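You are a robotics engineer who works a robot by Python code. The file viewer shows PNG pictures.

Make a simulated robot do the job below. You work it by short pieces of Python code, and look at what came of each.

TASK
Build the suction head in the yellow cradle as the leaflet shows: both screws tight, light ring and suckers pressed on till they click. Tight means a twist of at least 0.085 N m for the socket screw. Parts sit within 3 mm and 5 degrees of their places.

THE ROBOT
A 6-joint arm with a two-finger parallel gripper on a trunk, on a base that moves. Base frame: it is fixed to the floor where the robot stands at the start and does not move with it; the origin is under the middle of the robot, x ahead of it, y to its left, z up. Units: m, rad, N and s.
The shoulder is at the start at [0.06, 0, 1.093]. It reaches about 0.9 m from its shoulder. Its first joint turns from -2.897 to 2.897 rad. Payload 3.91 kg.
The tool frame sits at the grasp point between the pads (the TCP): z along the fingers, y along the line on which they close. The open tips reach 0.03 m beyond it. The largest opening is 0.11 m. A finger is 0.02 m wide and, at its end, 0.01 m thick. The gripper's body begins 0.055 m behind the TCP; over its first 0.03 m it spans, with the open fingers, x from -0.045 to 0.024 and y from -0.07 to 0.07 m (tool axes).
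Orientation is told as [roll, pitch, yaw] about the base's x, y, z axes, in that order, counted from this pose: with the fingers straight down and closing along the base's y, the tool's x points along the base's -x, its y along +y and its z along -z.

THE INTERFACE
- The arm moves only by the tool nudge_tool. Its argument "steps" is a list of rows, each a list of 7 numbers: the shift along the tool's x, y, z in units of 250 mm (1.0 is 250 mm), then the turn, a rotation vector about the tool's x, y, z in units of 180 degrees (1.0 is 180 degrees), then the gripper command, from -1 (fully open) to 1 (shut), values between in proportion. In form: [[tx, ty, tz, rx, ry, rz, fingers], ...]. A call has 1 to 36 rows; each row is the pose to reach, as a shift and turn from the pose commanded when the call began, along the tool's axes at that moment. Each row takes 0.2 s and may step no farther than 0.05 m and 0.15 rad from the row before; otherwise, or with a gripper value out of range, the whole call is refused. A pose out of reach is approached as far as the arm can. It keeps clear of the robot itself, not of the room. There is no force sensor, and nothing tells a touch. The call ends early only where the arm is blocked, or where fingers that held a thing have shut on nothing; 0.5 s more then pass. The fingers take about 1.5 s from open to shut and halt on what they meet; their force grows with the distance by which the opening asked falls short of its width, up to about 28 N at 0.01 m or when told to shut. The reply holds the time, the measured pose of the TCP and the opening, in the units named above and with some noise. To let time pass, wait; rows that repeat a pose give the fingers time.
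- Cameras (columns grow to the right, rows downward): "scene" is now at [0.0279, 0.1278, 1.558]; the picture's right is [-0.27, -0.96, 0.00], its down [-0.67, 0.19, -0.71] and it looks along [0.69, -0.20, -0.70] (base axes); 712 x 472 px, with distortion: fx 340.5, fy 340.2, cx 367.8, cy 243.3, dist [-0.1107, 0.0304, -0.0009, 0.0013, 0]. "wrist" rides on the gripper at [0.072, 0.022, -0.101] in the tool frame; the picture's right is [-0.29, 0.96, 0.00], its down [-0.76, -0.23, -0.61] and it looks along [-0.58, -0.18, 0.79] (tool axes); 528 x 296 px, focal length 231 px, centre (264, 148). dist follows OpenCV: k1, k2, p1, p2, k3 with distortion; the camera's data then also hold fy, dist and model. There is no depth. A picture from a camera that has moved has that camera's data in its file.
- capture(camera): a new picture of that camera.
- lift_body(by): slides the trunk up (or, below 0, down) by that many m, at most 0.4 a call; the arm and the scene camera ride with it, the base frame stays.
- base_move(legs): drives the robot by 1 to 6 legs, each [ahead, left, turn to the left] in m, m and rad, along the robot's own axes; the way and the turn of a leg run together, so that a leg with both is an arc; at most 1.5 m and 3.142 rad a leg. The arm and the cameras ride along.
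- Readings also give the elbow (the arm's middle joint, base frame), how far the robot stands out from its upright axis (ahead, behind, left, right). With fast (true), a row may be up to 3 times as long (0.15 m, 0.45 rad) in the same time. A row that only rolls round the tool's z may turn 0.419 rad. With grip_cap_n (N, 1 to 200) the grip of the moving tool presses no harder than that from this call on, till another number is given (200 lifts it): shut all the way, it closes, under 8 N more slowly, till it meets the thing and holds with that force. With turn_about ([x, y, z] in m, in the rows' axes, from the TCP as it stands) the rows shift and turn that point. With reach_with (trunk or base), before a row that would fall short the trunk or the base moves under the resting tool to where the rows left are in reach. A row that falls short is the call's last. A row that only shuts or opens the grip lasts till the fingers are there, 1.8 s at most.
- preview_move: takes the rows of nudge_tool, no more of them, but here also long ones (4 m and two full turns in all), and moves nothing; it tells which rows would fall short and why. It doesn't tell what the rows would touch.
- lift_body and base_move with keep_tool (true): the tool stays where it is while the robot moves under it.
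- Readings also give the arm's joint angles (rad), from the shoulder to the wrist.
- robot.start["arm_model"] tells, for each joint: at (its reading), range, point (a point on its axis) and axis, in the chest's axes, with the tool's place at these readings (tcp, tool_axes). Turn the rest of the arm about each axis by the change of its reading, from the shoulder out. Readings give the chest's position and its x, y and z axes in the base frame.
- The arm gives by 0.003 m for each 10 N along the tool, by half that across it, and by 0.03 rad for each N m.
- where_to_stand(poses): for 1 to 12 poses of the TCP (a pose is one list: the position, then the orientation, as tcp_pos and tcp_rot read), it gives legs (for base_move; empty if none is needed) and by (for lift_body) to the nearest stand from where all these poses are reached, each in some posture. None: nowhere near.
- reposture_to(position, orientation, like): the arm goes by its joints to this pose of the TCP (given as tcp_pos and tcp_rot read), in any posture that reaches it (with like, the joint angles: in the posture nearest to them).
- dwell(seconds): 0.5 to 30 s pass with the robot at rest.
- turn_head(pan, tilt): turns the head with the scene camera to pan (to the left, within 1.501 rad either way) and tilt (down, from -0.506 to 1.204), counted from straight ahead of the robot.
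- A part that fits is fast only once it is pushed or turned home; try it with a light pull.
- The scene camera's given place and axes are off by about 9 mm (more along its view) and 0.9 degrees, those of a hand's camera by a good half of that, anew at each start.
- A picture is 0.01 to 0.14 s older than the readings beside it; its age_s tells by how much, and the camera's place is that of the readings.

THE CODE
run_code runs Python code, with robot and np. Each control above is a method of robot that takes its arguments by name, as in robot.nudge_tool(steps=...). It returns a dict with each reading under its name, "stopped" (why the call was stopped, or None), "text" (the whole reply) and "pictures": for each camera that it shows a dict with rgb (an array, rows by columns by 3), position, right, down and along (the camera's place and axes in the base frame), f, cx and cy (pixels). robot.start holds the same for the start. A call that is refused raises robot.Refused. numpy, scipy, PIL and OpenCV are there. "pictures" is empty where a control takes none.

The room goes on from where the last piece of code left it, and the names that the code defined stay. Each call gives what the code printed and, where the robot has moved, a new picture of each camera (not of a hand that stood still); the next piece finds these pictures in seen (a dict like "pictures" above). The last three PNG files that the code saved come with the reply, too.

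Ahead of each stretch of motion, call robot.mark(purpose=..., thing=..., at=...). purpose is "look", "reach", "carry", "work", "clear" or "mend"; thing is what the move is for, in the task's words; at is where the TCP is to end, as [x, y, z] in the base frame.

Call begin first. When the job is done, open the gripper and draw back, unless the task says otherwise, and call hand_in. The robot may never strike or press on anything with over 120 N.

Request:
begin()

```text
The code runs in /workdir/runs/start0.
t: 0.0
tcp_pos: [0.3435, -0.2913, 1.175]
tcp_rot: [-0.001, 0.0, 0.0]
opening: 0.1098
joint angles: [0.799, 0.293, 0.0, 1.396, 0.0, 1.452, -0.799]
elbow: [0.1122, -0.0556, 1.4503]
trunk travel left (down, up): [-0.533, 0.057]
robot x, y, heading: [-0.0014, -0.0037, 0.002]
stands out: [0.398, 0.296, 0.296, 0.361]
chest position: [0.0001, 0.0002, 1.0918]
chest axes: [[1.0, 0.0, -0.0003], [0.0, 1.0, 0.0001], [0.0003, -0.0001, 1.0]]
head pan, tilt: [-0.276, 0.775]
at 0 s; pictures: scene, wrist
```

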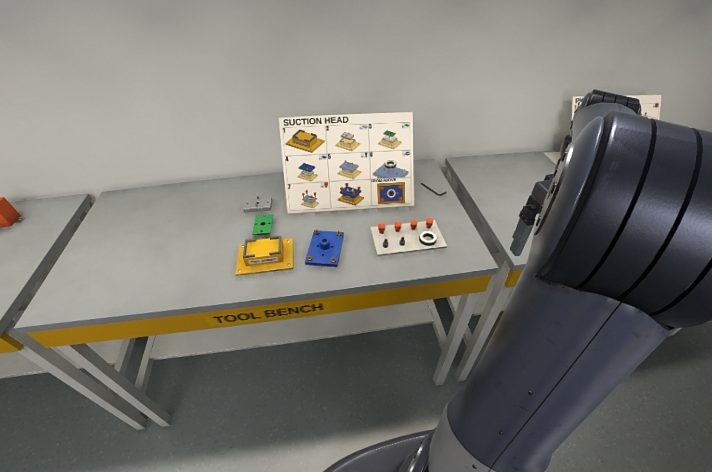

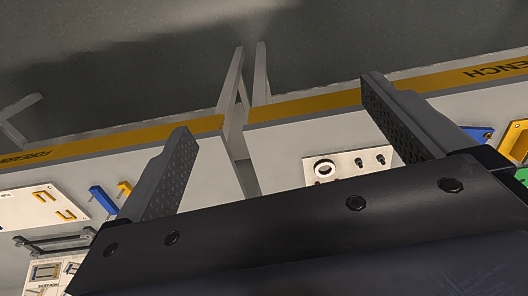

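```python
import cv2
from PIL import Image
print(robot.start.keys())
print(robot.start['text'])
print(robot.start['arm_model'])
for k,v in robot.start['pictures'].items():
    print(k,{a:b for a,b in v.items() if a!='rgb'})
def crop(pic,box,s,name):
    im=pic['rgb'] if isinstance(pic,dict) else pic
    x0,y0,x1,y1=box
    c=cv2.resize(np.asarray(im)[y0:y1,x0:x1],None,fx=s,fy=s,interpolation=cv2.INTER_CUBIC)
    Image.fromarray(c).save(name)
P=robot.start['pictures']['scene']
crop(P,(270,105,425,220),7,'a.png')
crop(P,(225,175,460,285),5,'b.png')
```

```text
dict_keys(['stopped', 'text', 't', 'tcp_pos', 'tcp_rot', 'opening', 'joint angles', 'elbow', 'trunk travel left (down, up)', 'robot x, y, heading', 'stands out', 'chest position', 'chest axes', 'head pan, tilt', 'pictures', 'arm_model'])
t: 0.0
tcp_pos: [0.3435, -0.2913, 1.175]
tcp_rot: [-0.001, 0.0, 0.0]
opening: 0.1098
joint angles: [0.799, 0.293, 0.0, 1.396, 0.0, 1.452, -0.799]
elbow: [0.1122, -0.0556, 1.4503]
trunk travel left (down, up): [-0.533, 0.057]
robot x, y, heading: [-0.0014, -0.0037, 0.002]
stands out: [0.398, 0.296, 0.296, 0.361]
chest position: [0.0001, 0.0002, 1.0918]
chest axes: [[1.0, 0.0, -0.0003], [0.0, 1.0, 0.0001], [0.0003, -0.0001, 1.0]]
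head pan, tilt: [-0.276, 0.775]
{'at': [0.79866, 0.29269, 0.0, 1.39661, -0.00017, 1.45229, -0.79901], 'range': [[-2.86234, 2.86234], [-1.46608, 2.05949], [0.0, 0.0], [0.03491, 2.6529], [-2.86234, 2.86234], [-2.00713, 2.00713], [-3.00197, 3.00197]], 'point': [[0.0598, 0.0001, -0.1655], [0.0597, 0.0001, 0.0002], [0.0817, -0.0224, 0.1047], [0.1128, -0.0545, 0.3574], [0.1849, -0.1284, 0.3149], [0.3432, -0.291, 0.2879], [0.3432, -0.291, 0.2179]], 'axis': [[0.0003, -0.0001, -1.0], [0.7164, 0.6977, 0.0001], [0.0, 0.0, 0.0], [0.7164, 0.6977, 0.0001], [0.6928, -0.7114, -0.118], [0.7164, 0.6977, 0.0], [0.0002, -0.0002, -1.0]], 'slides': [False, False, False, False, False, False, False], 'tcp': [0.3432, -0.291, 0.0829], 'tool_axes': [[-1.0, -0.0004, -0.0002], [-0.0004, 1.0, -0.0002], [0.0002, -0.0002, -1.0]]}
scene {'position': array([0.0279, 0.1278, 1.558 ]), 'right': array([-0.273, -0.962,  0.   ]), 'down': array([-0.6728,  0.191 , -0.7148]), 'along': array([ 0.6876, -0.1951, -0.6993]), 'f': 340.5, 'cx': 367.8, 'cy': 243.3, 'fy': 340.2, 'dist': array([-0.1107,  0.0304, -0.0009,  0.0013,  0.    ]), 'model': 'radial', 'age_s': 0.03}
wrist {'position': array([ 0.272 , -0.2689,  1.2765]), 'right': array([2.898e-01, 9.571e-01, 6.000e-04]), 'down': array([ 0.7594, -0.2303,  0.6085]), 'along': array([ 0.5825, -0.1758, -0.7935]), 'f': 231.1, 'cx': 264.0, 'cy': 148.0, 'age_s': 0.049}
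at 0 s; pictures: a.png, b.png
```

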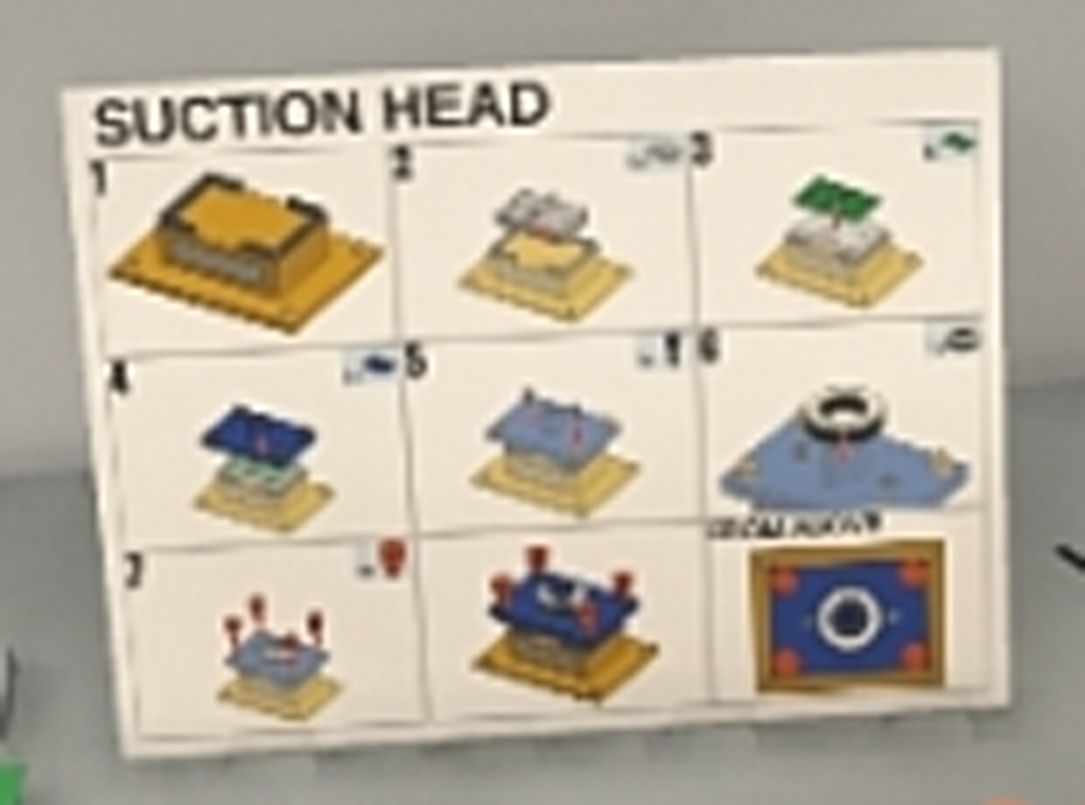

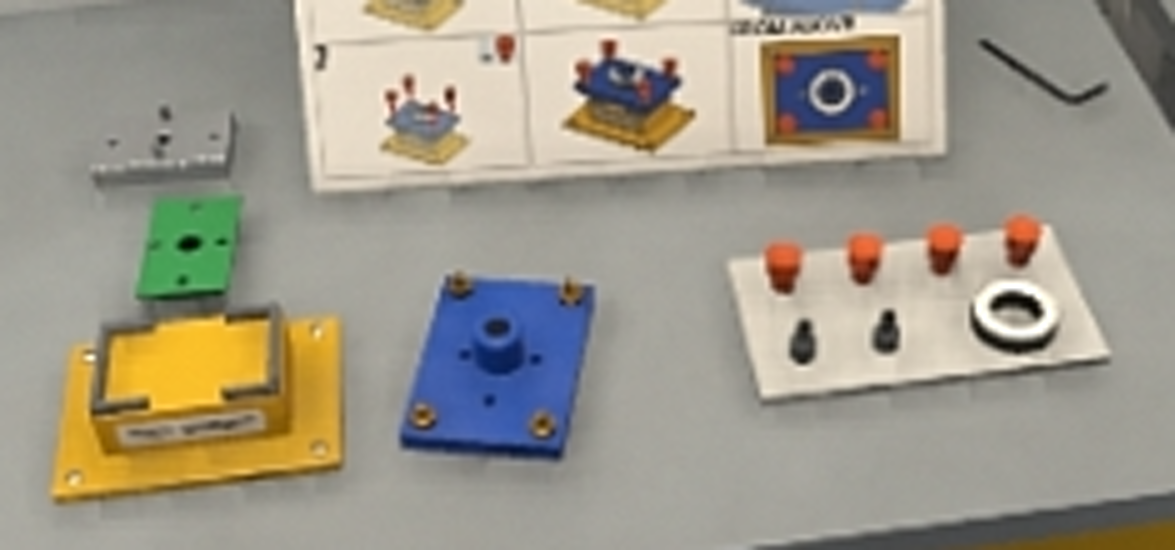

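```python
from scipy.spatial.transform import Rotation as Rot
def ray(pic,uv):
    u,v=uv
    fx=pic['f']; fy=pic.get('fy',fx)
    if 'dist' in pic:
        K=np.array([[fx,0,pic['cx']],[0,fy,pic['cy']],[0,0,1]])
        p=cv2.undistortPointsIter(np.array([[[u,v]]],float),K,np.array(pic['dist'],float),None,None,(cv2.TERM_CRITERIA_COUNT|cv2.TERM_CRITERIA_EPS,50,1e-9))[0,0]
    else:
        p=[(u-pic['cx'])/fx,(v-pic['cy'])/fy]
    d=np.array(pic['right'])*p[0]+np.array(pic['down'])*p[1]+np.array(pic['along'])
    return np.array(pic['position'],float),d/np.linalg.norm(d)
def proj(pic,X):
    X=np.atleast_2d(X)-np.array(pic['position'])
    x=X@np.array(pic['right']);y=X@np.array(pic['down']);z=X@np.array(pic['along'])
    x=x/z;y=y/z
    if 'dist' in pic:
        k1,k2,p1,p2,k3=pic['dist'];r2=x*x+y*y
        c=1+k1*r2+k2*r2*r2+k3*r2**3
        x,y=x*c+2*p1*x*y+p2*(r2+2*x*x),y*c+p1*(r2+2*y*y)+2*p2*x*y
    return np.stack([pic['f']*x+pic['cx'],pic.get('fy',pic['f'])*y+pic['cy']],1)
def onz(pic,uv,z):
    o,d=ray(pic,uv); return o+d*(z-o[2])/d[2]
def tri(obs):
    A=np.zeros((3,3));b=np.zeros(3);rs=[]
    for pic,uv in obs:
        o,d=ray(pic,uv);M=np.eye(3)-np.outer(d,d);A+=M;b+=M@o;rs.append((o,M))
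    X=np.linalg.solve(A,b)
    return X,[float(np.linalg.norm(M@(X-o))) for o,M in rs]
np.set_printoptions(precision=4,suppress=True,linewidth=160)
S0=robot.start['pictures']['scene'];W0=robot.start['pictures']['wrist']
print(tri([(S0,(428,237)),(W0,(324,167))]))
print(tri([(S0,(447,246)),(W0,(302,158))]))
print(tri([(S0,(497.5,267.5)),(W0,(243,125))]))
crop(W0,(230,80,528,230),4,'a.png')
```

```text
(array([ 0.6723, -0.2394,  0.8714]), [0.00563663013206615, 0.005636630132066163])
(array([ 0.6344, -0.2843,  0.8618]), [0.0030469538824454035, 0.0030469538824451302])
(array([ 0.5125, -0.3836,  0.8635]), [0.007384677357850154, 0.007384677357850317])
at 0 s; pictures: a.png
```

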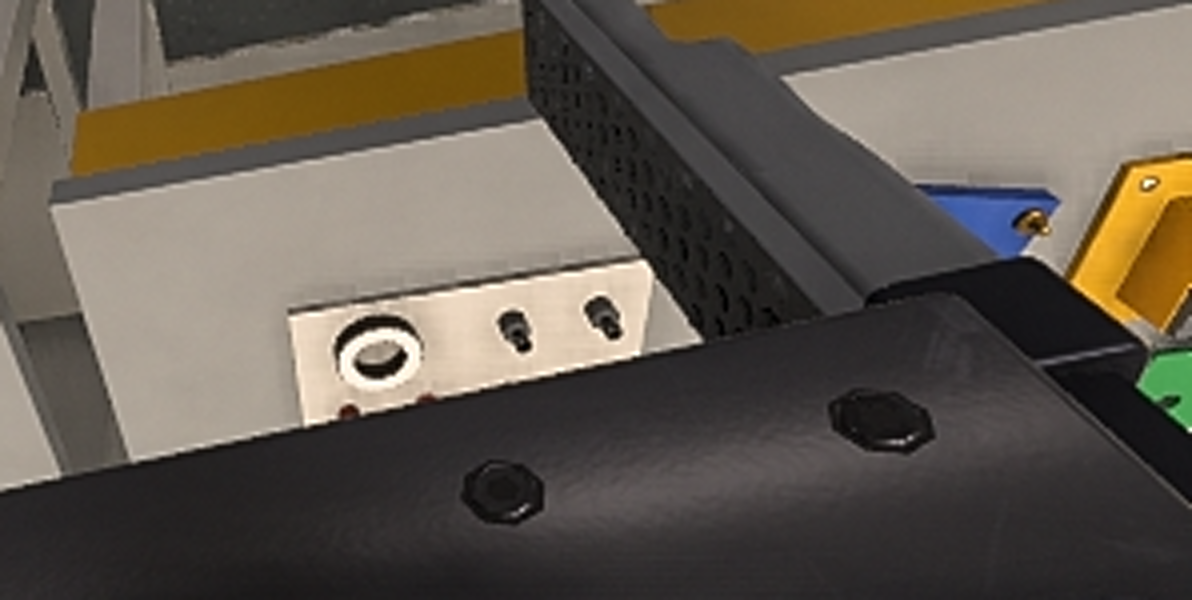

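```python
def avg(cam,n=8):
    ps=[robot.capture(camera=cam) for _ in range(n)]
    p=dict(ps[-1]['pictures'][cam])
    p['rgb']=np.mean([q['pictures'][cam]['rgb'].astype(float) for q in ps],0).round().astype(np.uint8)
    for k in ('position','right','down','along'):
        p[k]=np.mean([q['pictures'][cam][k] for q in ps],0)
    p['raw']=[{k:v for k,v in q.items() if k!='pictures'} for q in ps]
    return p
S0a=avg('scene',12)
print(S0a['raw'][0], S0a['raw'][-1])
for n,uv in dict(cradle=(264,256),grey=(257,204),green=(262,224),blue=(324,248),ring=(428,238),s1=(385,245),s2=(402,243),k0=(421,183),k1=(440,195),k2=(446,192),leafL=(288,213),leafR=(414,205),tFL=(14,330),tFR=(497,268),tBR=(432,159),tBL=(102,193),suck1=(382,232),suck4=(429,227)).items():
    print(n,onz(S0,uv,0.862))
crop(S0a,(270,105,425,220),7,'a.png')
crop(S0a,(225,175,460,285),5,'b.png')
```

```text
{'stopped': None, 'text': 'taken', 'taken': ''} {'stopped': None, 'text': 'taken', 'taken': ''}
cradle [0.7431 0.2321 0.862 ]
grey [0.9961 0.241  0.862 ]
green [0.8864 0.2299 0.862 ]
blue [0.7281 0.0607 0.862 ]
ring [ 0.685 -0.245  0.862]
s1 [ 0.6918 -0.1126  0.862 ]
s2 [ 0.6861 -0.163   0.862 ]
k0 [ 0.9583 -0.3348  0.862 ]
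k1 [ 0.8734 -0.3705  0.862 ]
k2 [ 0.884  -0.3984  0.862 ]
leafL [0.9181 0.1442 0.862 ]
leafR [ 0.8452 -0.2632  0.862 ]
tFL [0.6539 0.8766 0.862 ]
tFR [ 0.5209 -0.3826  0.862 ]
tBR [ 1.1029 -0.4417  0.862 ]
tBL [1.2406 0.8159 0.862 ]
suck1 [ 0.7476 -0.1211  0.862 ]
suck4 [ 0.7299 -0.2675  0.862 ]
at 0 s; pictures: a.png, b.png
```

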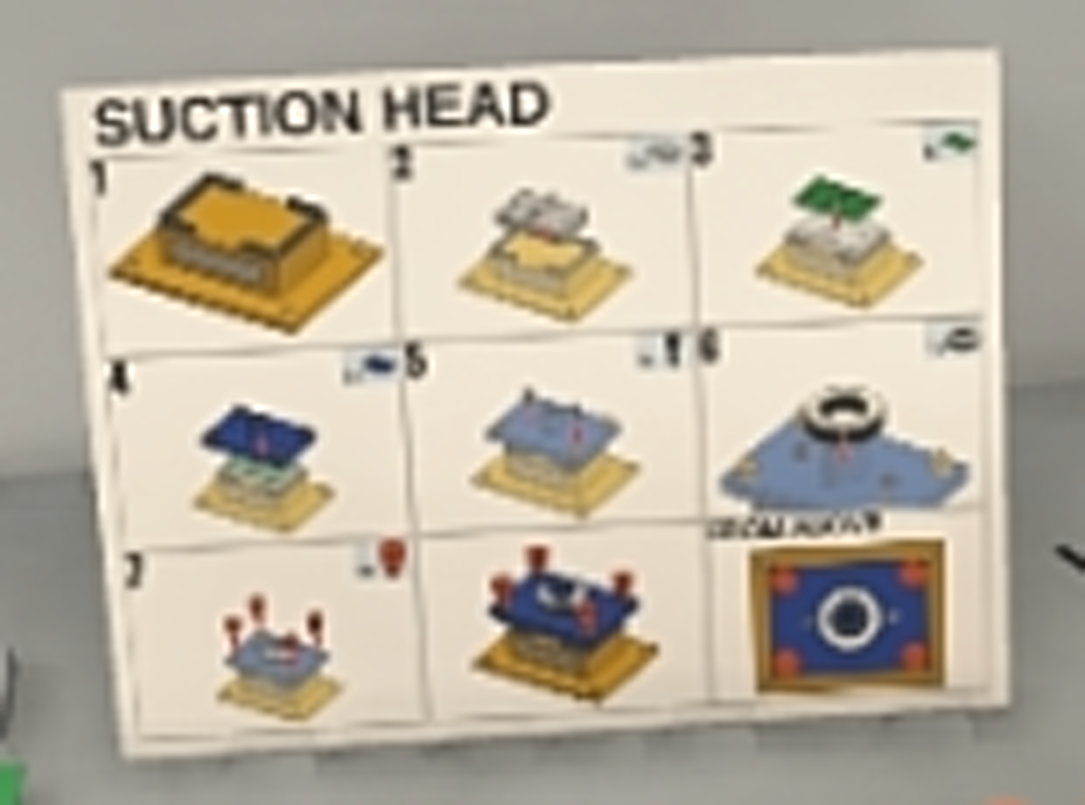

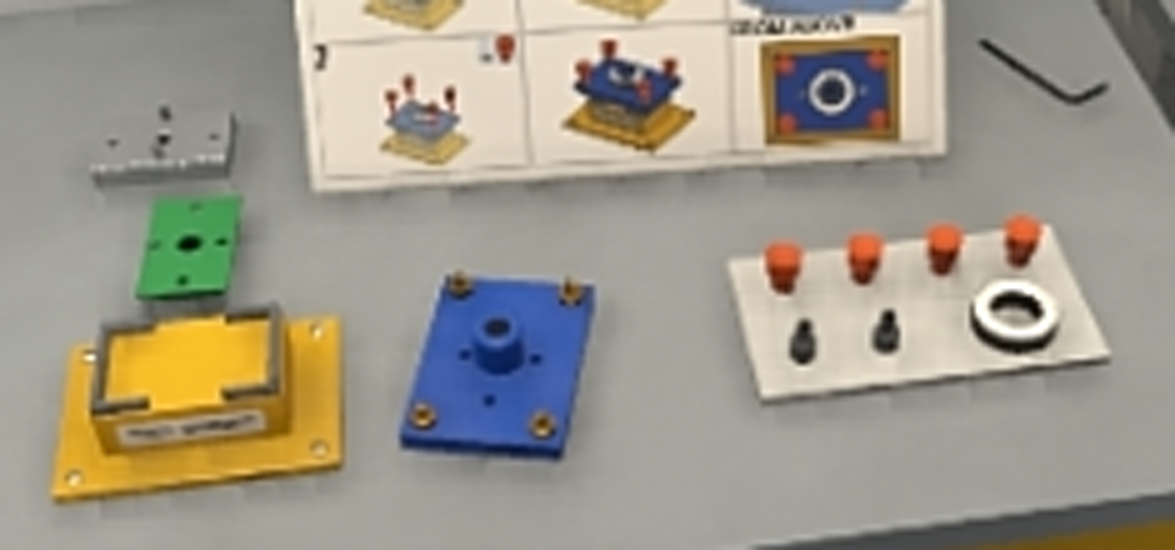

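```python
def B(x,y): return (225+(x+0.5)/5-0.5,175+(y+0.5)/5-0.5)
def quad(n,pts,z):
    Q=np.array([onz(S0,B(*p),z) for p in pts]);print(n,Q.mean(0),[ (round(float(np.linalg.norm(Q[(i+1)%4]-Q[i])),4), round(float(np.degrees(np.arctan2(*(Q[(i+1)%4]-Q[i])[1::-1]))),1)) for i in range(4)])
quad('cradle base',[(53,495),(342,460),(340,315),(72,345)],0.866)
quad('cradle top',[(92,405),(278,383),(282,305),(103,322)],0.91)
quad('grey',[(90,168),(228,155),(233,110),(100,122)],0.877)
quad('green',[(137,294),(230,290),(243,196),(156,199)],0.88)
quad('blue',[(401,436),(563,447),(595,284),(447,276)],0.872)
quad('tray',[(762,398),(1110,355),(1050,222),(727,261)],0.864)
for uv in [(330,468),(380,444),(430,431)]:
    o,d=ray(S0,uv)
    print([onz(S0,uv,z)[:2] for z in (0.2,0.3,0.5,0.8)])
print(robot.where_to_stand(poses=[[0.98,0.24,0.9,0,0,-1.67],[0.98,0.24,1.0,0,0,-1.67],[0.73,0.23,0.95,0,0,-1.67],[0.69,-0.26,0.9,0,0,0]]))
```

```text
cradle base [0.7433 0.2284 0.866 ] [(0.1573, -96.1), (0.117, -6.3), (0.1588, 83.5), (0.1181, 174.4)]
cradle top [0.7368 0.2268 0.91  ] [(0.0994, -96.2), (0.0619, -7.4), (0.1005, 82.0), (0.065, 173.6)]
grey [0.9847 0.2376 0.877 ] [(0.0901, -97.8), (0.0496, -7.8), (0.0897, 81.9), (0.0501, 171.7)]
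green [0.8669 0.2242 0.88  ] [(0.0559, -102.4), (0.0884, -9.4), (0.0557, 76.7), (0.0892, 170.4)]
blue [0.7253 0.0574 0.872 ] [(0.09, -110.9), (0.1319, -20.5), (0.0901, 69.5), (0.1312, 159.5)]
tray [ 0.7089 -0.1883  0.864 ] [(0.2061, -96.2), (0.1208, -7.1), (0.2075, 84.5), (0.118, 173.5)]
[array([0.314 , 0.1853]), array([0.293, 0.181]), array([0.2508, 0.1726]), array([0.1876, 0.1599])]
[array([ 0.3435, -0.0073]), array([0.3203, 0.0027]), array([0.2738, 0.0226]), array([0.2041, 0.0524])]
[array([ 0.3344, -0.1999]), array([ 0.3119, -0.1758]), array([ 0.2667, -0.1275]), array([ 0.199 , -0.0551])]
{'stopped': None, 'text': 'legs: [[0.375, 0.225, 0.0]]\nby: 0.0', 'legs': [[0.375, 0.225, 0.0]], 'by': 0.0, 'pictures': {}}
at 0 s; pictures: scene, wrist
```

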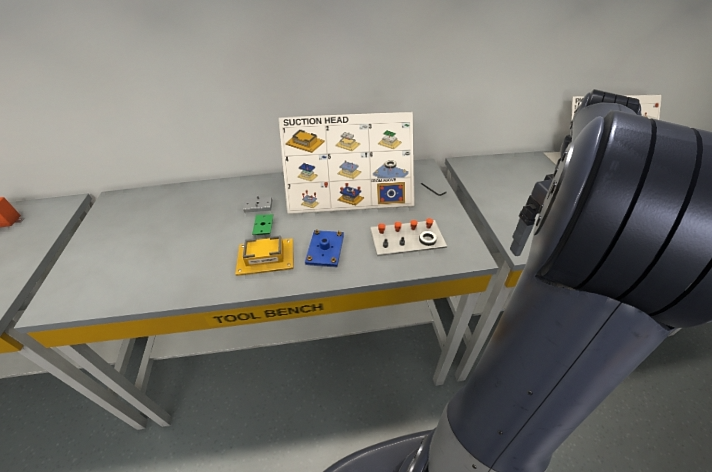

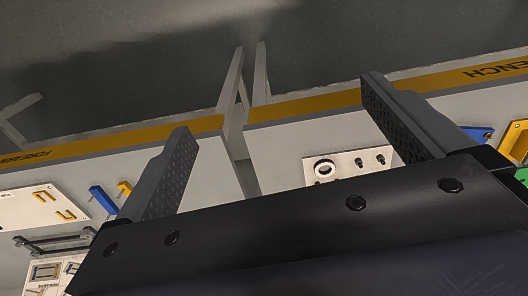

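```python
robot.mark(purpose='reach',thing='grey plate',at=[0.68,-0.23,1.175])
r=robot.base_move(legs=[[0.335,0.06,0.0]])
print(r['text'])
S1=avg('scene',8); W1=avg('wrist',8)
print({k:v for k,v in S1.items() if k not in('rgb','raw')})
print({k:v for k,v in W1.items() if k not in('rgb','raw')})
crop(W1,(0,0,528,296),2.5,'a.png')
```

```text
t: 2.3
tcp_pos: [0.6802, -0.232, 1.1752]
tcp_rot: [-0.001, 0.0, 0.0]
opening: 0.1098
joint angles: [0.799, 0.293, 0.0, 1.396, 0.0, 1.452, -0.799]
elbow: [0.4493, 0.0044, 1.4492]
trunk travel left (down, up): [-0.533, 0.057]
robot x, y, heading: [0.3347, 0.0598, -0.004]
stands out: [0.398, 0.296, 0.296, 0.361]
chest position: [0.3356, 0.0603, 1.0919]
chest axes: [[1.0, 0.0, 0.0002], [0.0, 1.0, 0.0002], [-0.0002, -0.0002, 1.0]]
head pan, tilt: [-0.276, 0.775]
{'position': array([0.3631, 0.1879, 1.558 ]), 'right': array([-0.2731, -0.962 , -0.0002]), 'down': array([-0.6724,  0.191 , -0.7151]), 'along': array([ 0.6879, -0.1951, -0.699 ]), 'f': 340.5, 'cx': 367.8, 'cy': 243.3, 'fy': 340.2, 'dist': array([-0.1107,  0.0304, -0.0009,  0.0013,  0.    ]), 'model': 'radial', 'age_s': 0.052}
{'position': array([ 0.6071, -0.2088,  1.277 ]), 'right': array([ 0.2901,  0.957 , -0.0017]), 'down': array([ 0.7605, -0.2294,  0.6074]), 'along': array([ 0.5809, -0.1775, -0.7944]), 'f': 231.1, 'cx': 264.0, 'cy': 148.0, 'age_s': 0.038}
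at 2 s; pictures: scene, wrist, a.png
```

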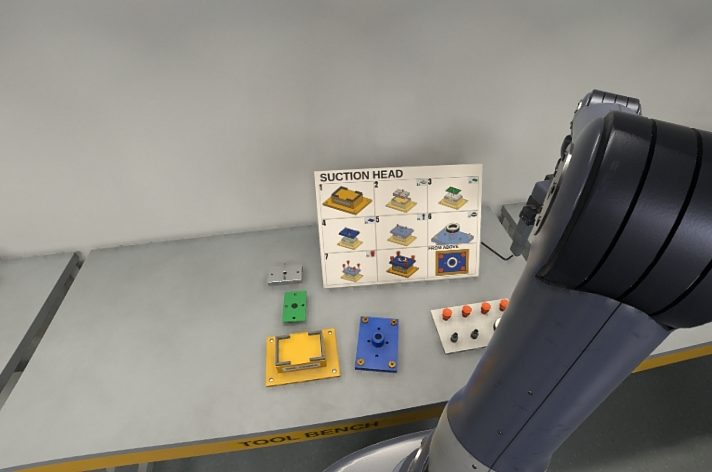

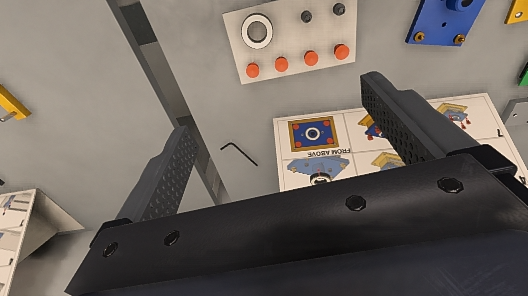

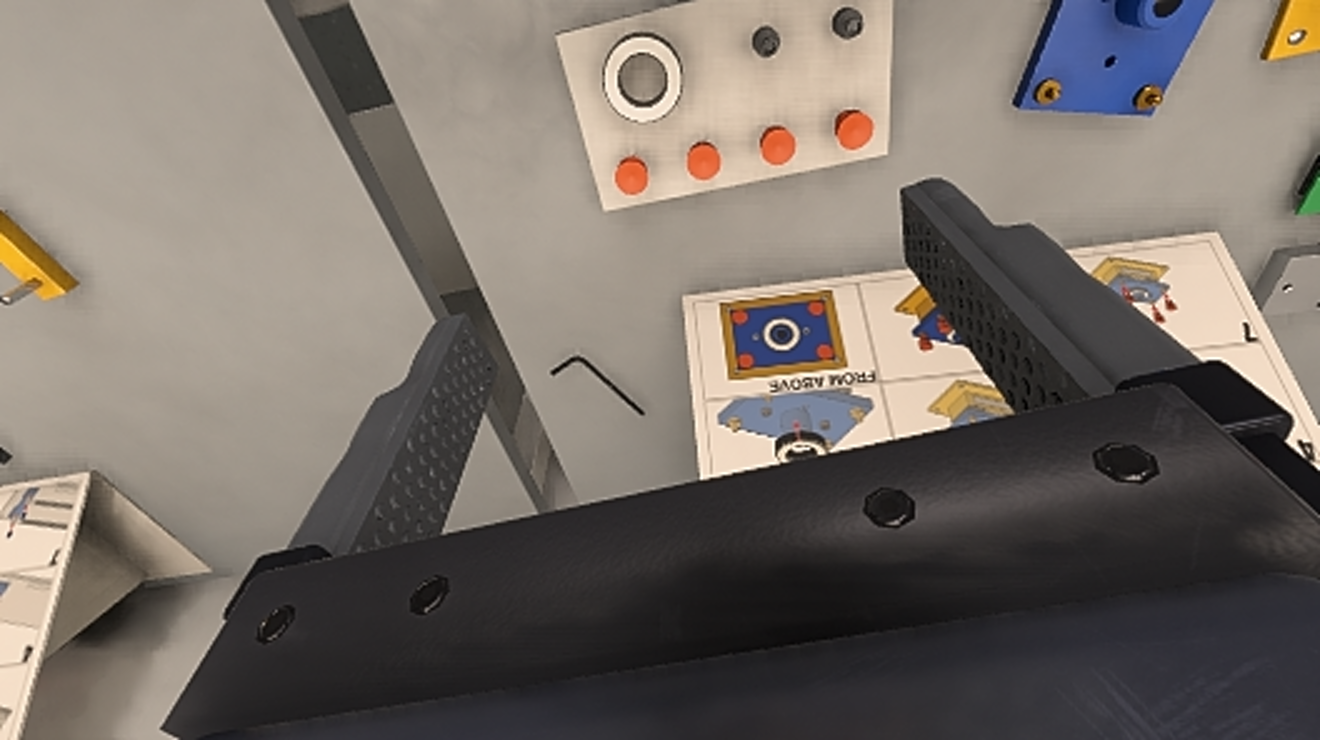

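```python
crop(S1,(308,158,490,295),7,'a.png')
crop(S1,(255,255,410,392),7,'b.png')
crop(W1,(215,0,365,90),8,'c.png')
```

```text
at 2 s; pictures: a.png, b.png, c.png
```

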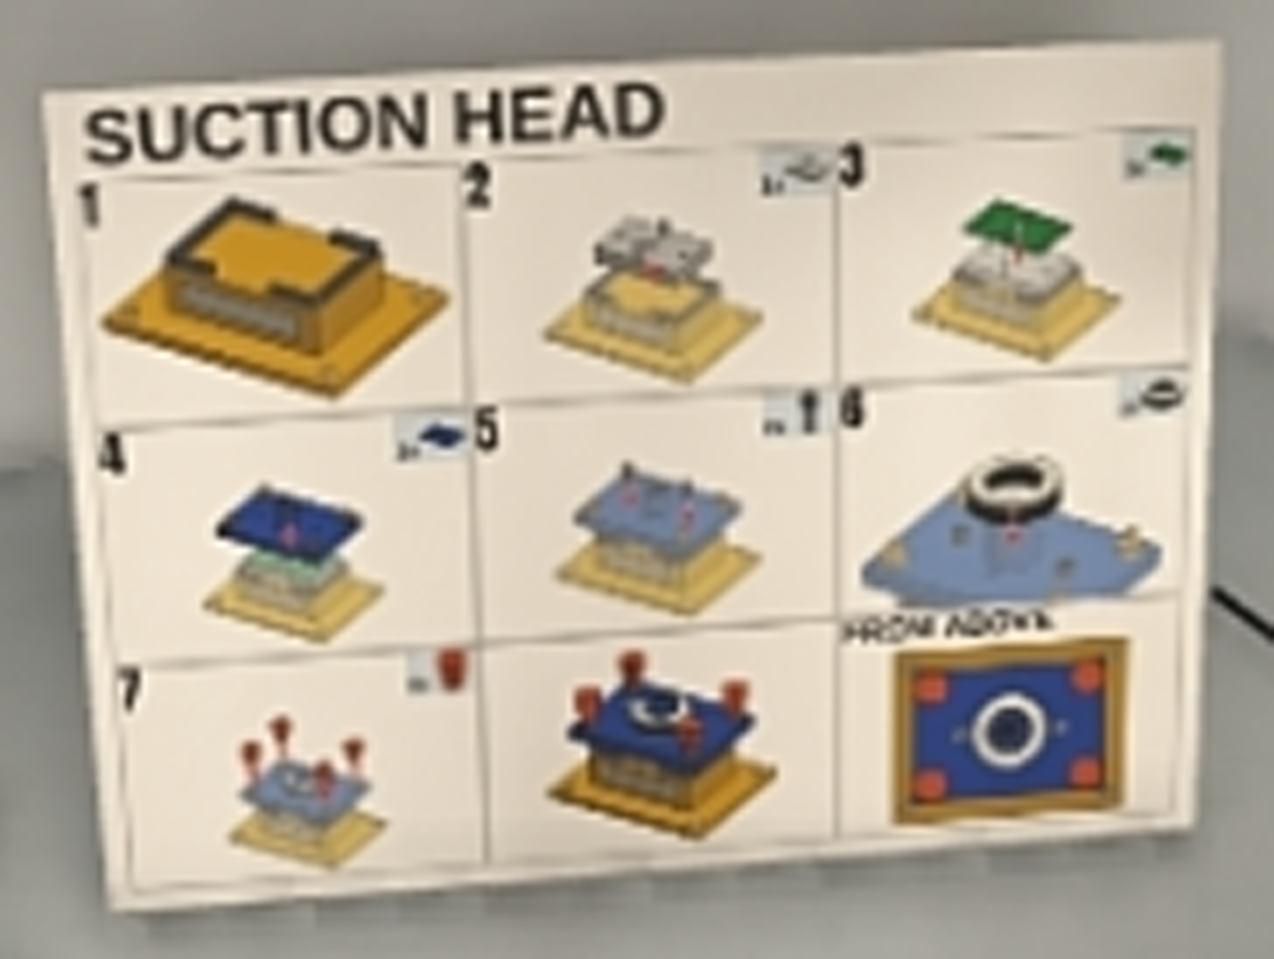

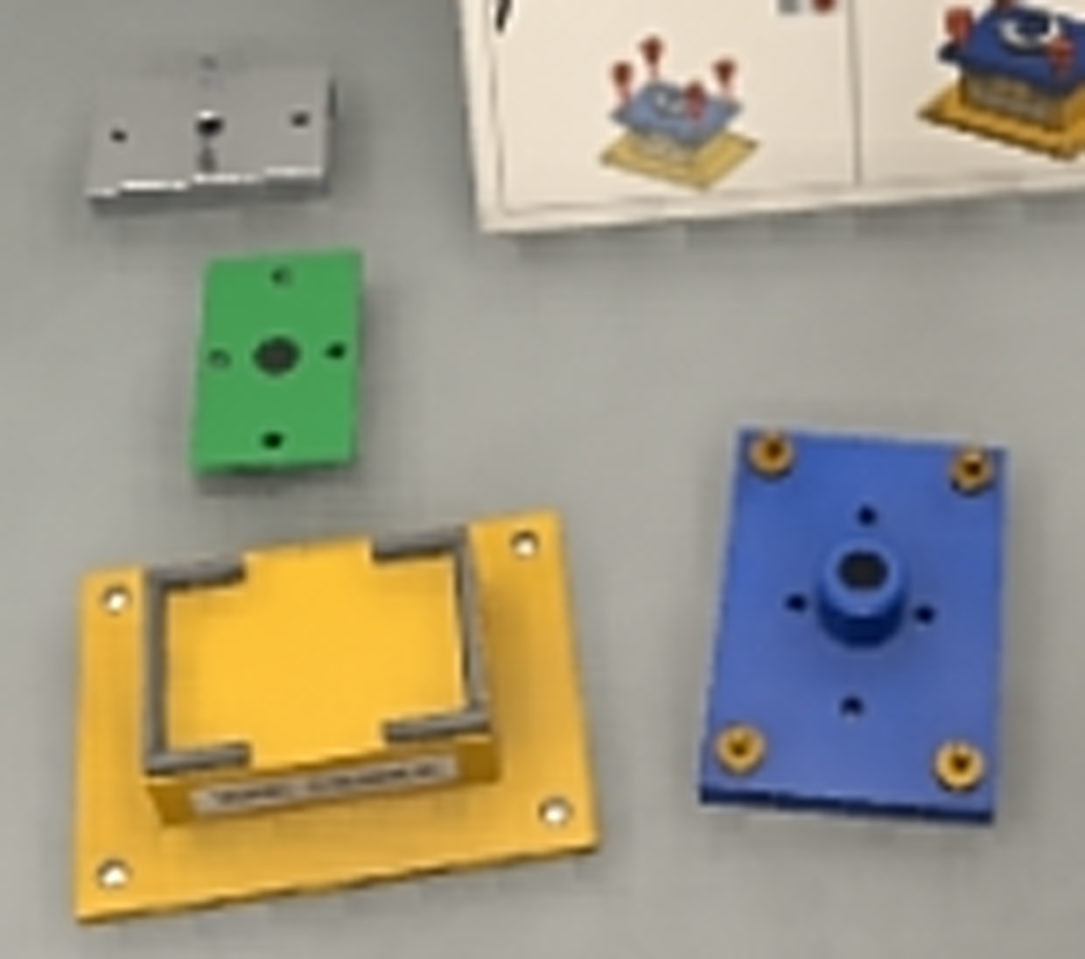

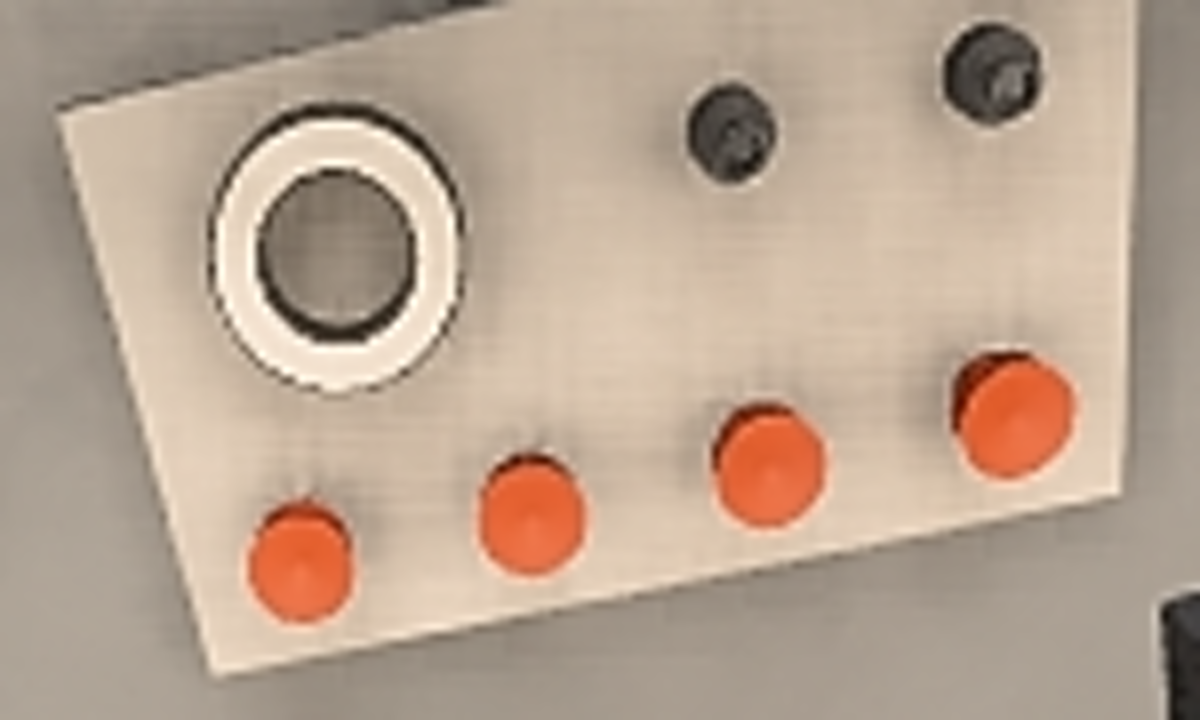

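```python
for i in range(4):
    q=robot.capture(camera='wrist');p=q['pictures']['wrist'];print(list(q.keys()),p['position'],p['right'],p['along'],p['age_s'])
print({k:v for k,v in r.items() if k not in('pictures','text')})
print(seen['wrist']['position'],seen['wrist']['right'])
import time
print(robot.preview_move(steps=[[0,0,0.1,0,0,0,-1]])['text'])
```

```text
['stopped', 'text', 'taken', 'pictures'] [ 0.6071 -0.2088  1.277 ] [ 0.2901  0.957  -0.0017] [ 0.5809 -0.1775 -0.7944] 0.038
['stopped', 'text', 'taken', 'pictures'] [ 0.6071 -0.2088  1.277 ] [ 0.2901  0.957  -0.0017] [ 0.5809 -0.1775 -0.7944] 0.038
['stopped', 'text', 'taken', 'pictures'] [ 0.6071 -0.2088  1.277 ] [ 0.2901  0.957  -0.0017] [ 0.5809 -0.1775 -0.7944] 0.038
['stopped', 'text', 'taken', 'pictures'] [ 0.6071 -0.2088  1.277 ] [ 0.2901  0.957  -0.0017] [ 0.5809 -0.1775 -0.7944] 0.038
{'stopped': None, 't': 2.3, 'tcp_pos': [0.6802, -0.232, 1.1752], 'tcp_rot': [-0.001, 0.0, 0.0], 'opening': 0.1098, 'joint angles': [0.799, 0.293, 0.0, 1.396, 0.0, 1.452, -0.799], 'elbow': [0.4493, 0.0044, 1.4492], 'trunk travel left (down, up)': [-0.533, 0.057], 'robot x, y, heading': [0.3347, 0.0598, -0.004], 'stands out': [0.398, 0.296, 0.296, 0.361], 'chest position': [0.3356, 0.0603, 1.0919], 'chest axes': [[1.0, 0.0, 0.0002], [0.0, 1.0, 0.0002], [-0.0002, -0.0002, 1.0]], 'head pan, tilt': [-0.276, 0.775]}
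[ 0.6071 -0.2088  1.277 ] [ 0.2901  0.957  -0.0017]
every row is in reach
at 2 s; pictures: scene, wrist
```

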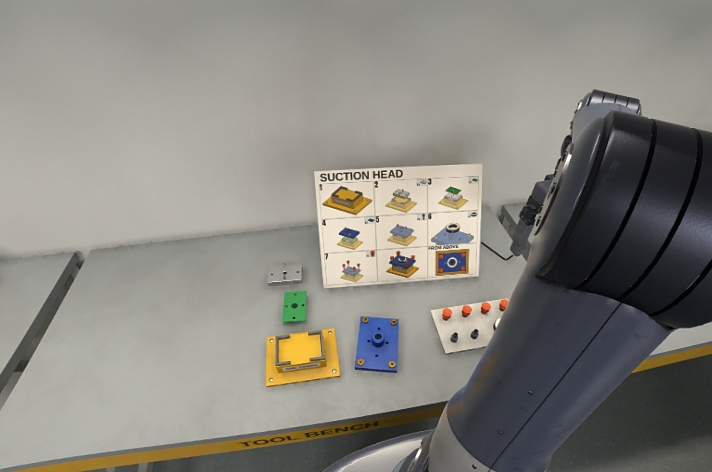

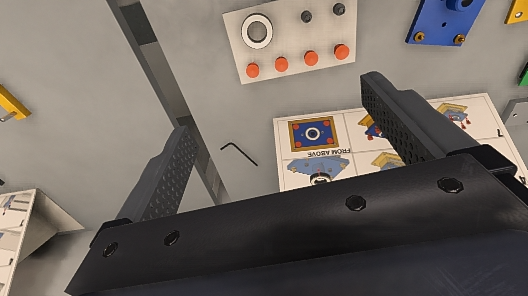

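```python
AM=robot.start['arm_model']
def fk_chest(q):
    T=np.eye(4)
    for i in range(7):
        a=np.array(AM['axis'][i]);n=np.linalg.norm(a)
        if n<0.5: continue
        R=Rot.from_rotvec(a/n*(q[i]-AM['at'][i])).as_matrix();p=np.array(AM['point'][i])
        M=np.eye(4);M[:3,:3]=R;M[:3,3]=p-R@p;T=T@M
    E=np.eye(4);E[:3,:3]=Rot.from_matrix(np.array(AM['tool_axes']).T).as_matrix();E[:3,3]=AM['tcp']
    return T@E
R0=np.diag([-1.,1,-1])
def rpy2R(e): return Rot.from_euler('xyz',e).as_matrix()@R0
def R2rpy(R): return Rot.from_matrix(R@R0.T).as_euler('xyz')
def Ryaw(deg): return rpy2R([0,0,np.radians(deg)])
def fk(rd):
    T=fk_chest(rd['joint angles']);C=Rot.from_matrix(np.array(rd['chest axes']).T).as_matrix()
    return np.array(rd['chest position'])+C@T[:3,3],C@T[:3,:3]
print(fk(r)[0],R2rpy(fk(r)[1]))
def C(box,s):
    return lambda x,y:(box[0]+(x+0.5)/s-0.5,box[1]+(y+0.5)/s-0.5)
A0=C((270,105),7);A1=C((308,158),7);B1=C((255,255),7)
for n,a,b in [('TL',(58,88),(42,93)),('TR',(1000,45),(1222,40)),('BR',(1011,706),(1195,828)),('BL',(125,760),(110,912))]:
    print(n,tri([(S0,A0(*a)),(S1,A1(*b))]))
for n,a,b in [('greyC',(163,139),(209,125)),('greyL',(113,143),(118,134)),('greyR',(214,137),(300,119)),('greenC',(189,243),(276,355)),('greenF',(182,280),(272,440)),('blueF',(489,400),(851,705)),('blueL',(464,355),(796,602)),('blueR',(535,359),(924,613)),('cFL',(73,478),(114,875)),('cFR',(320,449),(554,812)),('cBR',(317,330),(525,544))]:
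    print(n,tri([(S0,B(*a)),(S1,B1(*b))]))
```

```text
[ 0.6789 -0.231   1.1749] [-0.0003 -0.0009  0.    ]
TL (array([1.0686, 0.1213, 1.1191]), [0.001019804828000896, 0.0010198048280010458])
TR (array([ 1.0005, -0.2936,  1.1144]), [0.0023495547736675218, 0.0023495547736675777])
BR (array([ 0.854 , -0.2665,  0.8515]), [0.0015067156362063266, 0.0015067156362062394])
BL (array([0.9275, 0.1477, 0.854 ]), [0.0014767674415325325, 0.0014767674415325125])
greyC (array([0.9951, 0.2401, 0.8688]), [0.001278944955393271, 0.0012789449553932807])
greyL (array([0.9992, 0.2738, 0.8697]), [0.001966511589805271, 0.0019665115898053038])
greyR (array([0.991 , 0.2062, 0.8662]), [0.0008393789385801742, 0.0008393789385801593])
greenC (array([0.881 , 0.2287, 0.869 ]), [0.0013164207944906486, 0.0013164207944907067])
greenF (array([0.8444, 0.2345, 0.8712]), [0.0013216501856487097, 0.001321650185648767])
blueF (array([0.7028, 0.0713, 0.8619]), [0.0014110447830606569, 0.0014110447830606512])
blueL (array([0.7426, 0.0784, 0.8621]), [0.0009846977909248628, 0.0009846977909248658])
blueR (array([0.7269, 0.0395, 0.8631]), [0.0012273757646023258, 0.001227375764602275])
cFL (array([0.707 , 0.3034, 0.8617]), [0.0005769626489648524, 0.000576962648964885])
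cFR (array([0.6943, 0.169 , 0.8588]), [0.0015226317422310305, 0.0015226317422309755])
cBR (array([0.7876, 0.1592, 0.862 ]), [0.0009065964610069865, 0.0009065964610069614])
at 2 s; pictures: none, as the robot has not moved
```

```python
from scipy.interpolate import PchipInterpolator, CubicSpline
import pickle
CMD={'p':fk(r)[0].copy(),'R':Ryaw(0),'w':0.11}
LOG=[];V={}
def g_of(w): return float(np.clip(1-2*w/0.11,-1,1))
def rows_for(poses):
    rows=[]
    for p,R,w in poses:
        t=CMD['R'].T@(np.array(p)-CMD['p'])/0.25
        rv=Rot.from_matrix(CMD['R'].T@R).as_rotvec()/np.pi
        rows.append([*map(float,t),*map(float,rv),g_of(w)])
    return rows
def report(rd):
    p,R=fk(rd)
    print('t',rd['t'],'stopped',rd['stopped'],'open',rd['opening'],'q',rd['joint angles'])
    print('  cmd',CMD['p'],np.degrees(R2rpy(CMD['R'])).round(2),'| read-cmd mm',((np.array(rd['tcp_pos'])-CMD['p'])*1e3).round(1),np.degrees(rd['tcp_rot']).round(2),'| fk-cmd',((p-CMD['p'])*1e3).round(1),np.degrees(R2rpy(R)).round(2),'chest',rd['chest position'])
def send(poses,quiet=False,**kw):
    global r
    r=robot.nudge_tool(steps=rows_for(poses),**kw)
    CMD['p']=np.array(poses[-1][0],float);CMD['R']=poses[-1][1];CMD['w']=poses[-1][2]
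    LOG.append((dict(CMD),{k:v for k,v in r.items() if k!='pictures'}))
    if r['stopped']: print('STOPPED',r['text'])
    if not quiet: report(r)
    return r
def path(wps,v=0.14,om=0.45,nmin=2):
    # wps: list of (p, R or yaw deg or None, w or None): smooth path, eased at both ends
    P=[CMD['p']];Rs=[CMD['R']];W=[CMD['w']]
    for p,R,w in wps:
        P.append(np.array(p,float));Rs.append(Rs[-1] if R is None else (Ryaw(R) if np.isscalar(R) else R));W.append(W[-1] if w is None else w)
    P=np.array(P);RV=np.array([Rot.from_matrix(Rs[0].T@R).as_rotvec() for R in Rs])
    d=[max(np.linalg.norm(P[i+1]-P[i])/v,np.linalg.norm(RV[i+1]-RV[i])/om,1e-3) for i in range(len(wps))]
    s=np.r_[0,np.cumsum(d)];f=PchipInterpolator(s,np.c_[P,RV,W])
    n=max(nmin,int(np.ceil(s[-1]/0.2)))
    while True:
        u=(np.arange(n)+0.5)/n;a=min(0.5,3/n);vel=np.minimum(1,np.minimum(u,1-u)/a)
        X=f(np.cumsum(vel)/vel.sum()*s[-1])
        out=[(x[:3],Rs[0]@Rot.from_rotvec(x[3:6]).as_matrix(),float(x[6])) for x in X]
        prev=[(P[0],Rs[0],0)]+out
        if all(np.linalg.norm(a_[0]-b_[0])<0.048 and Rot.from_matrix(a_[1].T@b_[1]).magnitude()<0.145 for a_,b_ in zip(prev,out)): return out
        n+=1
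def go(wps,v=0.14,om=0.55,nmin=2,**kw):
    ps=path(wps,v,om,nmin);assert len(ps)<=36,len(ps)
    pv=robot.preview_move(steps=rows_for(ps))['text']
    if 'every row is in reach' not in pv: raise RuntimeError(pv)
    return send(ps,**kw)
def snap(name):
    w=robot.capture(camera='wrist')['pictures']['wrist'];s=robot.capture(camera='scene')['pictures']['scene']
    V[name]=dict(w=w,s=s,rd={k:v for k,v in r.items() if k!='pictures'},cmd=dict(CMD));return V[name]
V['0']=dict(w=W0,s=S0,rd={k:v for k,v in robot.start.items() if k!='pictures'},cmd=dict(p=fk(robot.start)[0],R=Ryaw(0),w=0.11))
snap('1')
robot.mark(purpose='reach',thing='grey plate',at=[0.99,0.24,0.89])
go([([0.73,0.08,1.07],-48,0.095)]);snap('2')
crop(V['2']['w'],(0,0,528,296),2.5,'a.png')
```

```text
t 6.2 stopped None open 0.095 q [-0.059, 0.215, 0.0, 1.824, -0.002, 1.107, 0.901]
  cmd [0.73 0.08 1.07] [  0.   0. -48.] | read-cmd mm [-0.9 -0.3  0.5] [ -0.29   0.   -48.19] | fk-cmd [ 0.2 -0.3  0.7] [ -0.28   0.05 -48.19] chest [0.3373, 0.0602, 1.092]
at 6 s; pictures: scene, wrist, a.png
```

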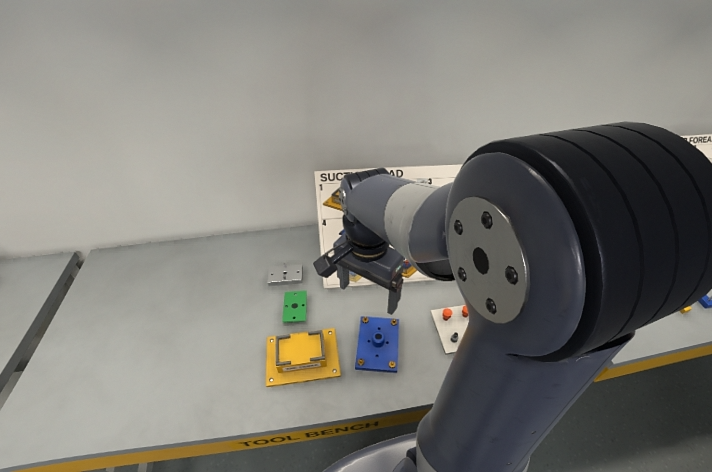

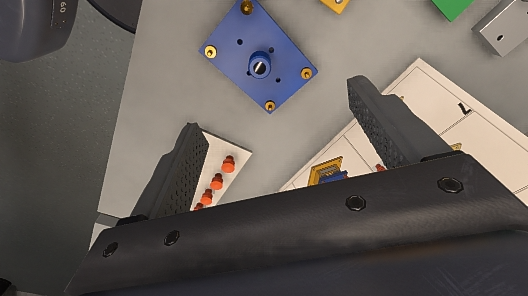

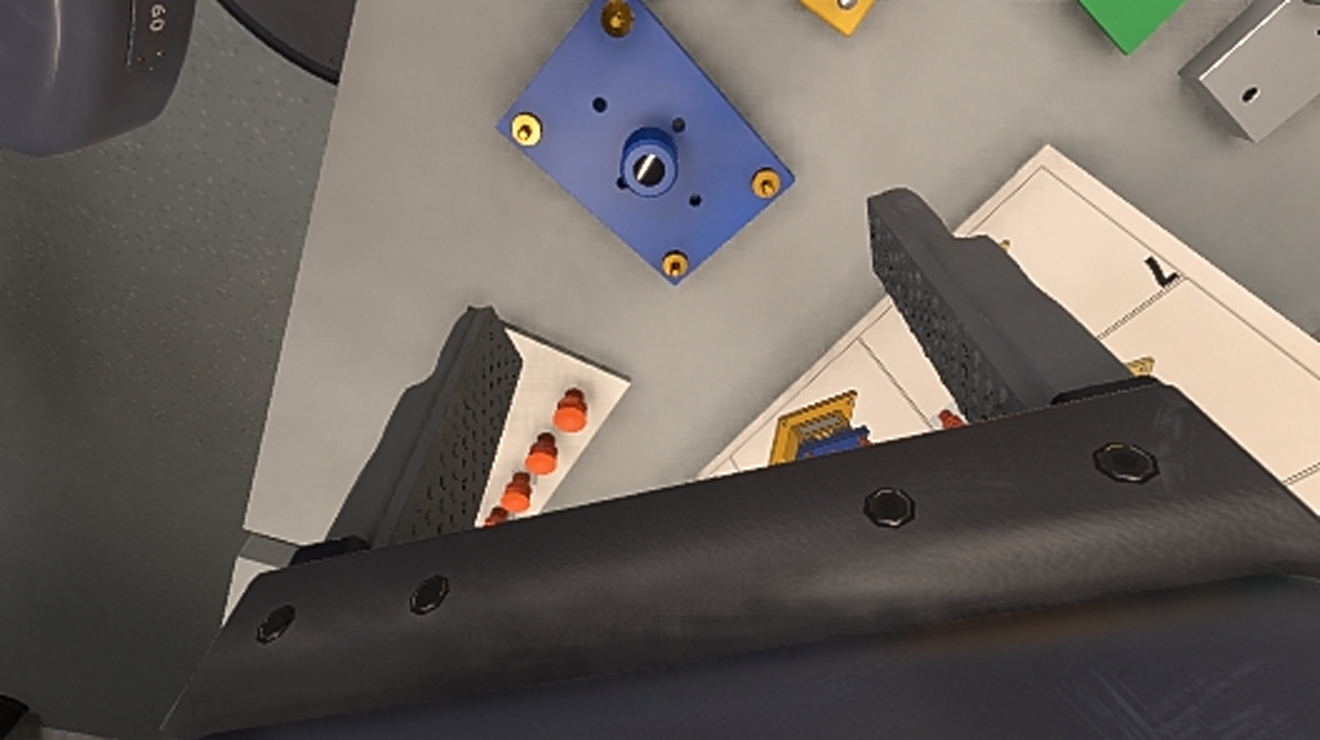

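```python
go([([0.78,0.25,1.03],-80,0.085)]);snap('3')
crop(V['3']['w'],(0,0,528,296),2.5,'a.png')
```

```text
t 8.2 stopped None open 0.0869 q [-0.461, 0.503, 0.0, 1.574, 0.0, 1.063, 1.857]
  cmd [0.78 0.25 1.03] [  0.   0. -80.] | read-cmd mm [1.  1.  1.6] [ -0.06   0.   -79.98] | fk-cmd [1.4 1.5 1. ] [  0.06  -0.03 -79.98] chest [0.3376, 0.0607, 1.092]
at 8 s; pictures: scene, wrist, a.png
```

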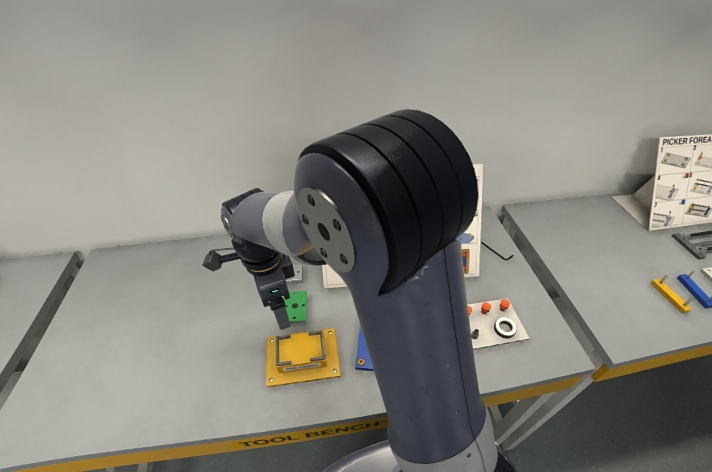

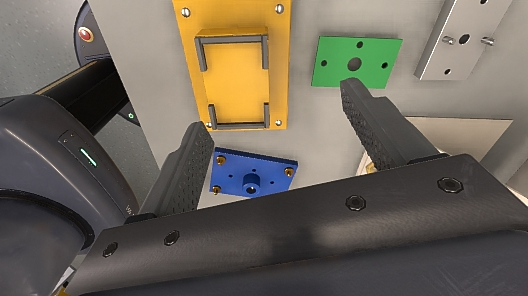

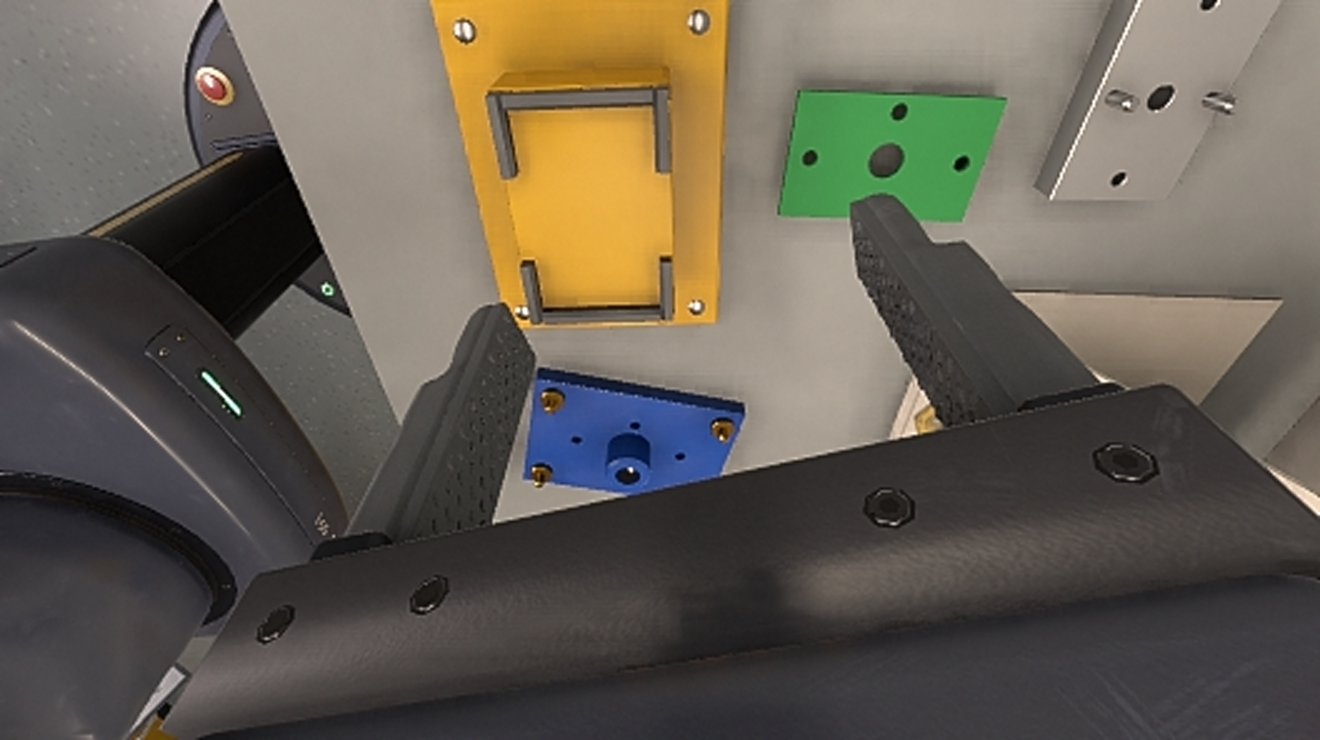

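```python
go([([0.93,0.245,1.0],-94,0.08),([0.99,0.24,0.96],-97.5,0.078)]);snap('4')
crop(V['4']['w'],(0,0,528,296),2.5,'a.png')
```

```text
t 11.0 stopped None open 0.078 q [-0.293, 1.08, 0.0, 0.777, 0.002, 1.288, 1.993]
  cmd [0.99 0.24 0.96] [  0.    0.  -97.5] | read-cmd mm [0.6 0.3 0.8] [ -0.34  -0.06 -97.4 ] | fk-cmd [-0.   0.6  0.6] [ -0.27  -0.04 -97.43] chest [0.3368, 0.0611, 1.0919]
at 11 s; pictures: scene, wrist, a.png
```

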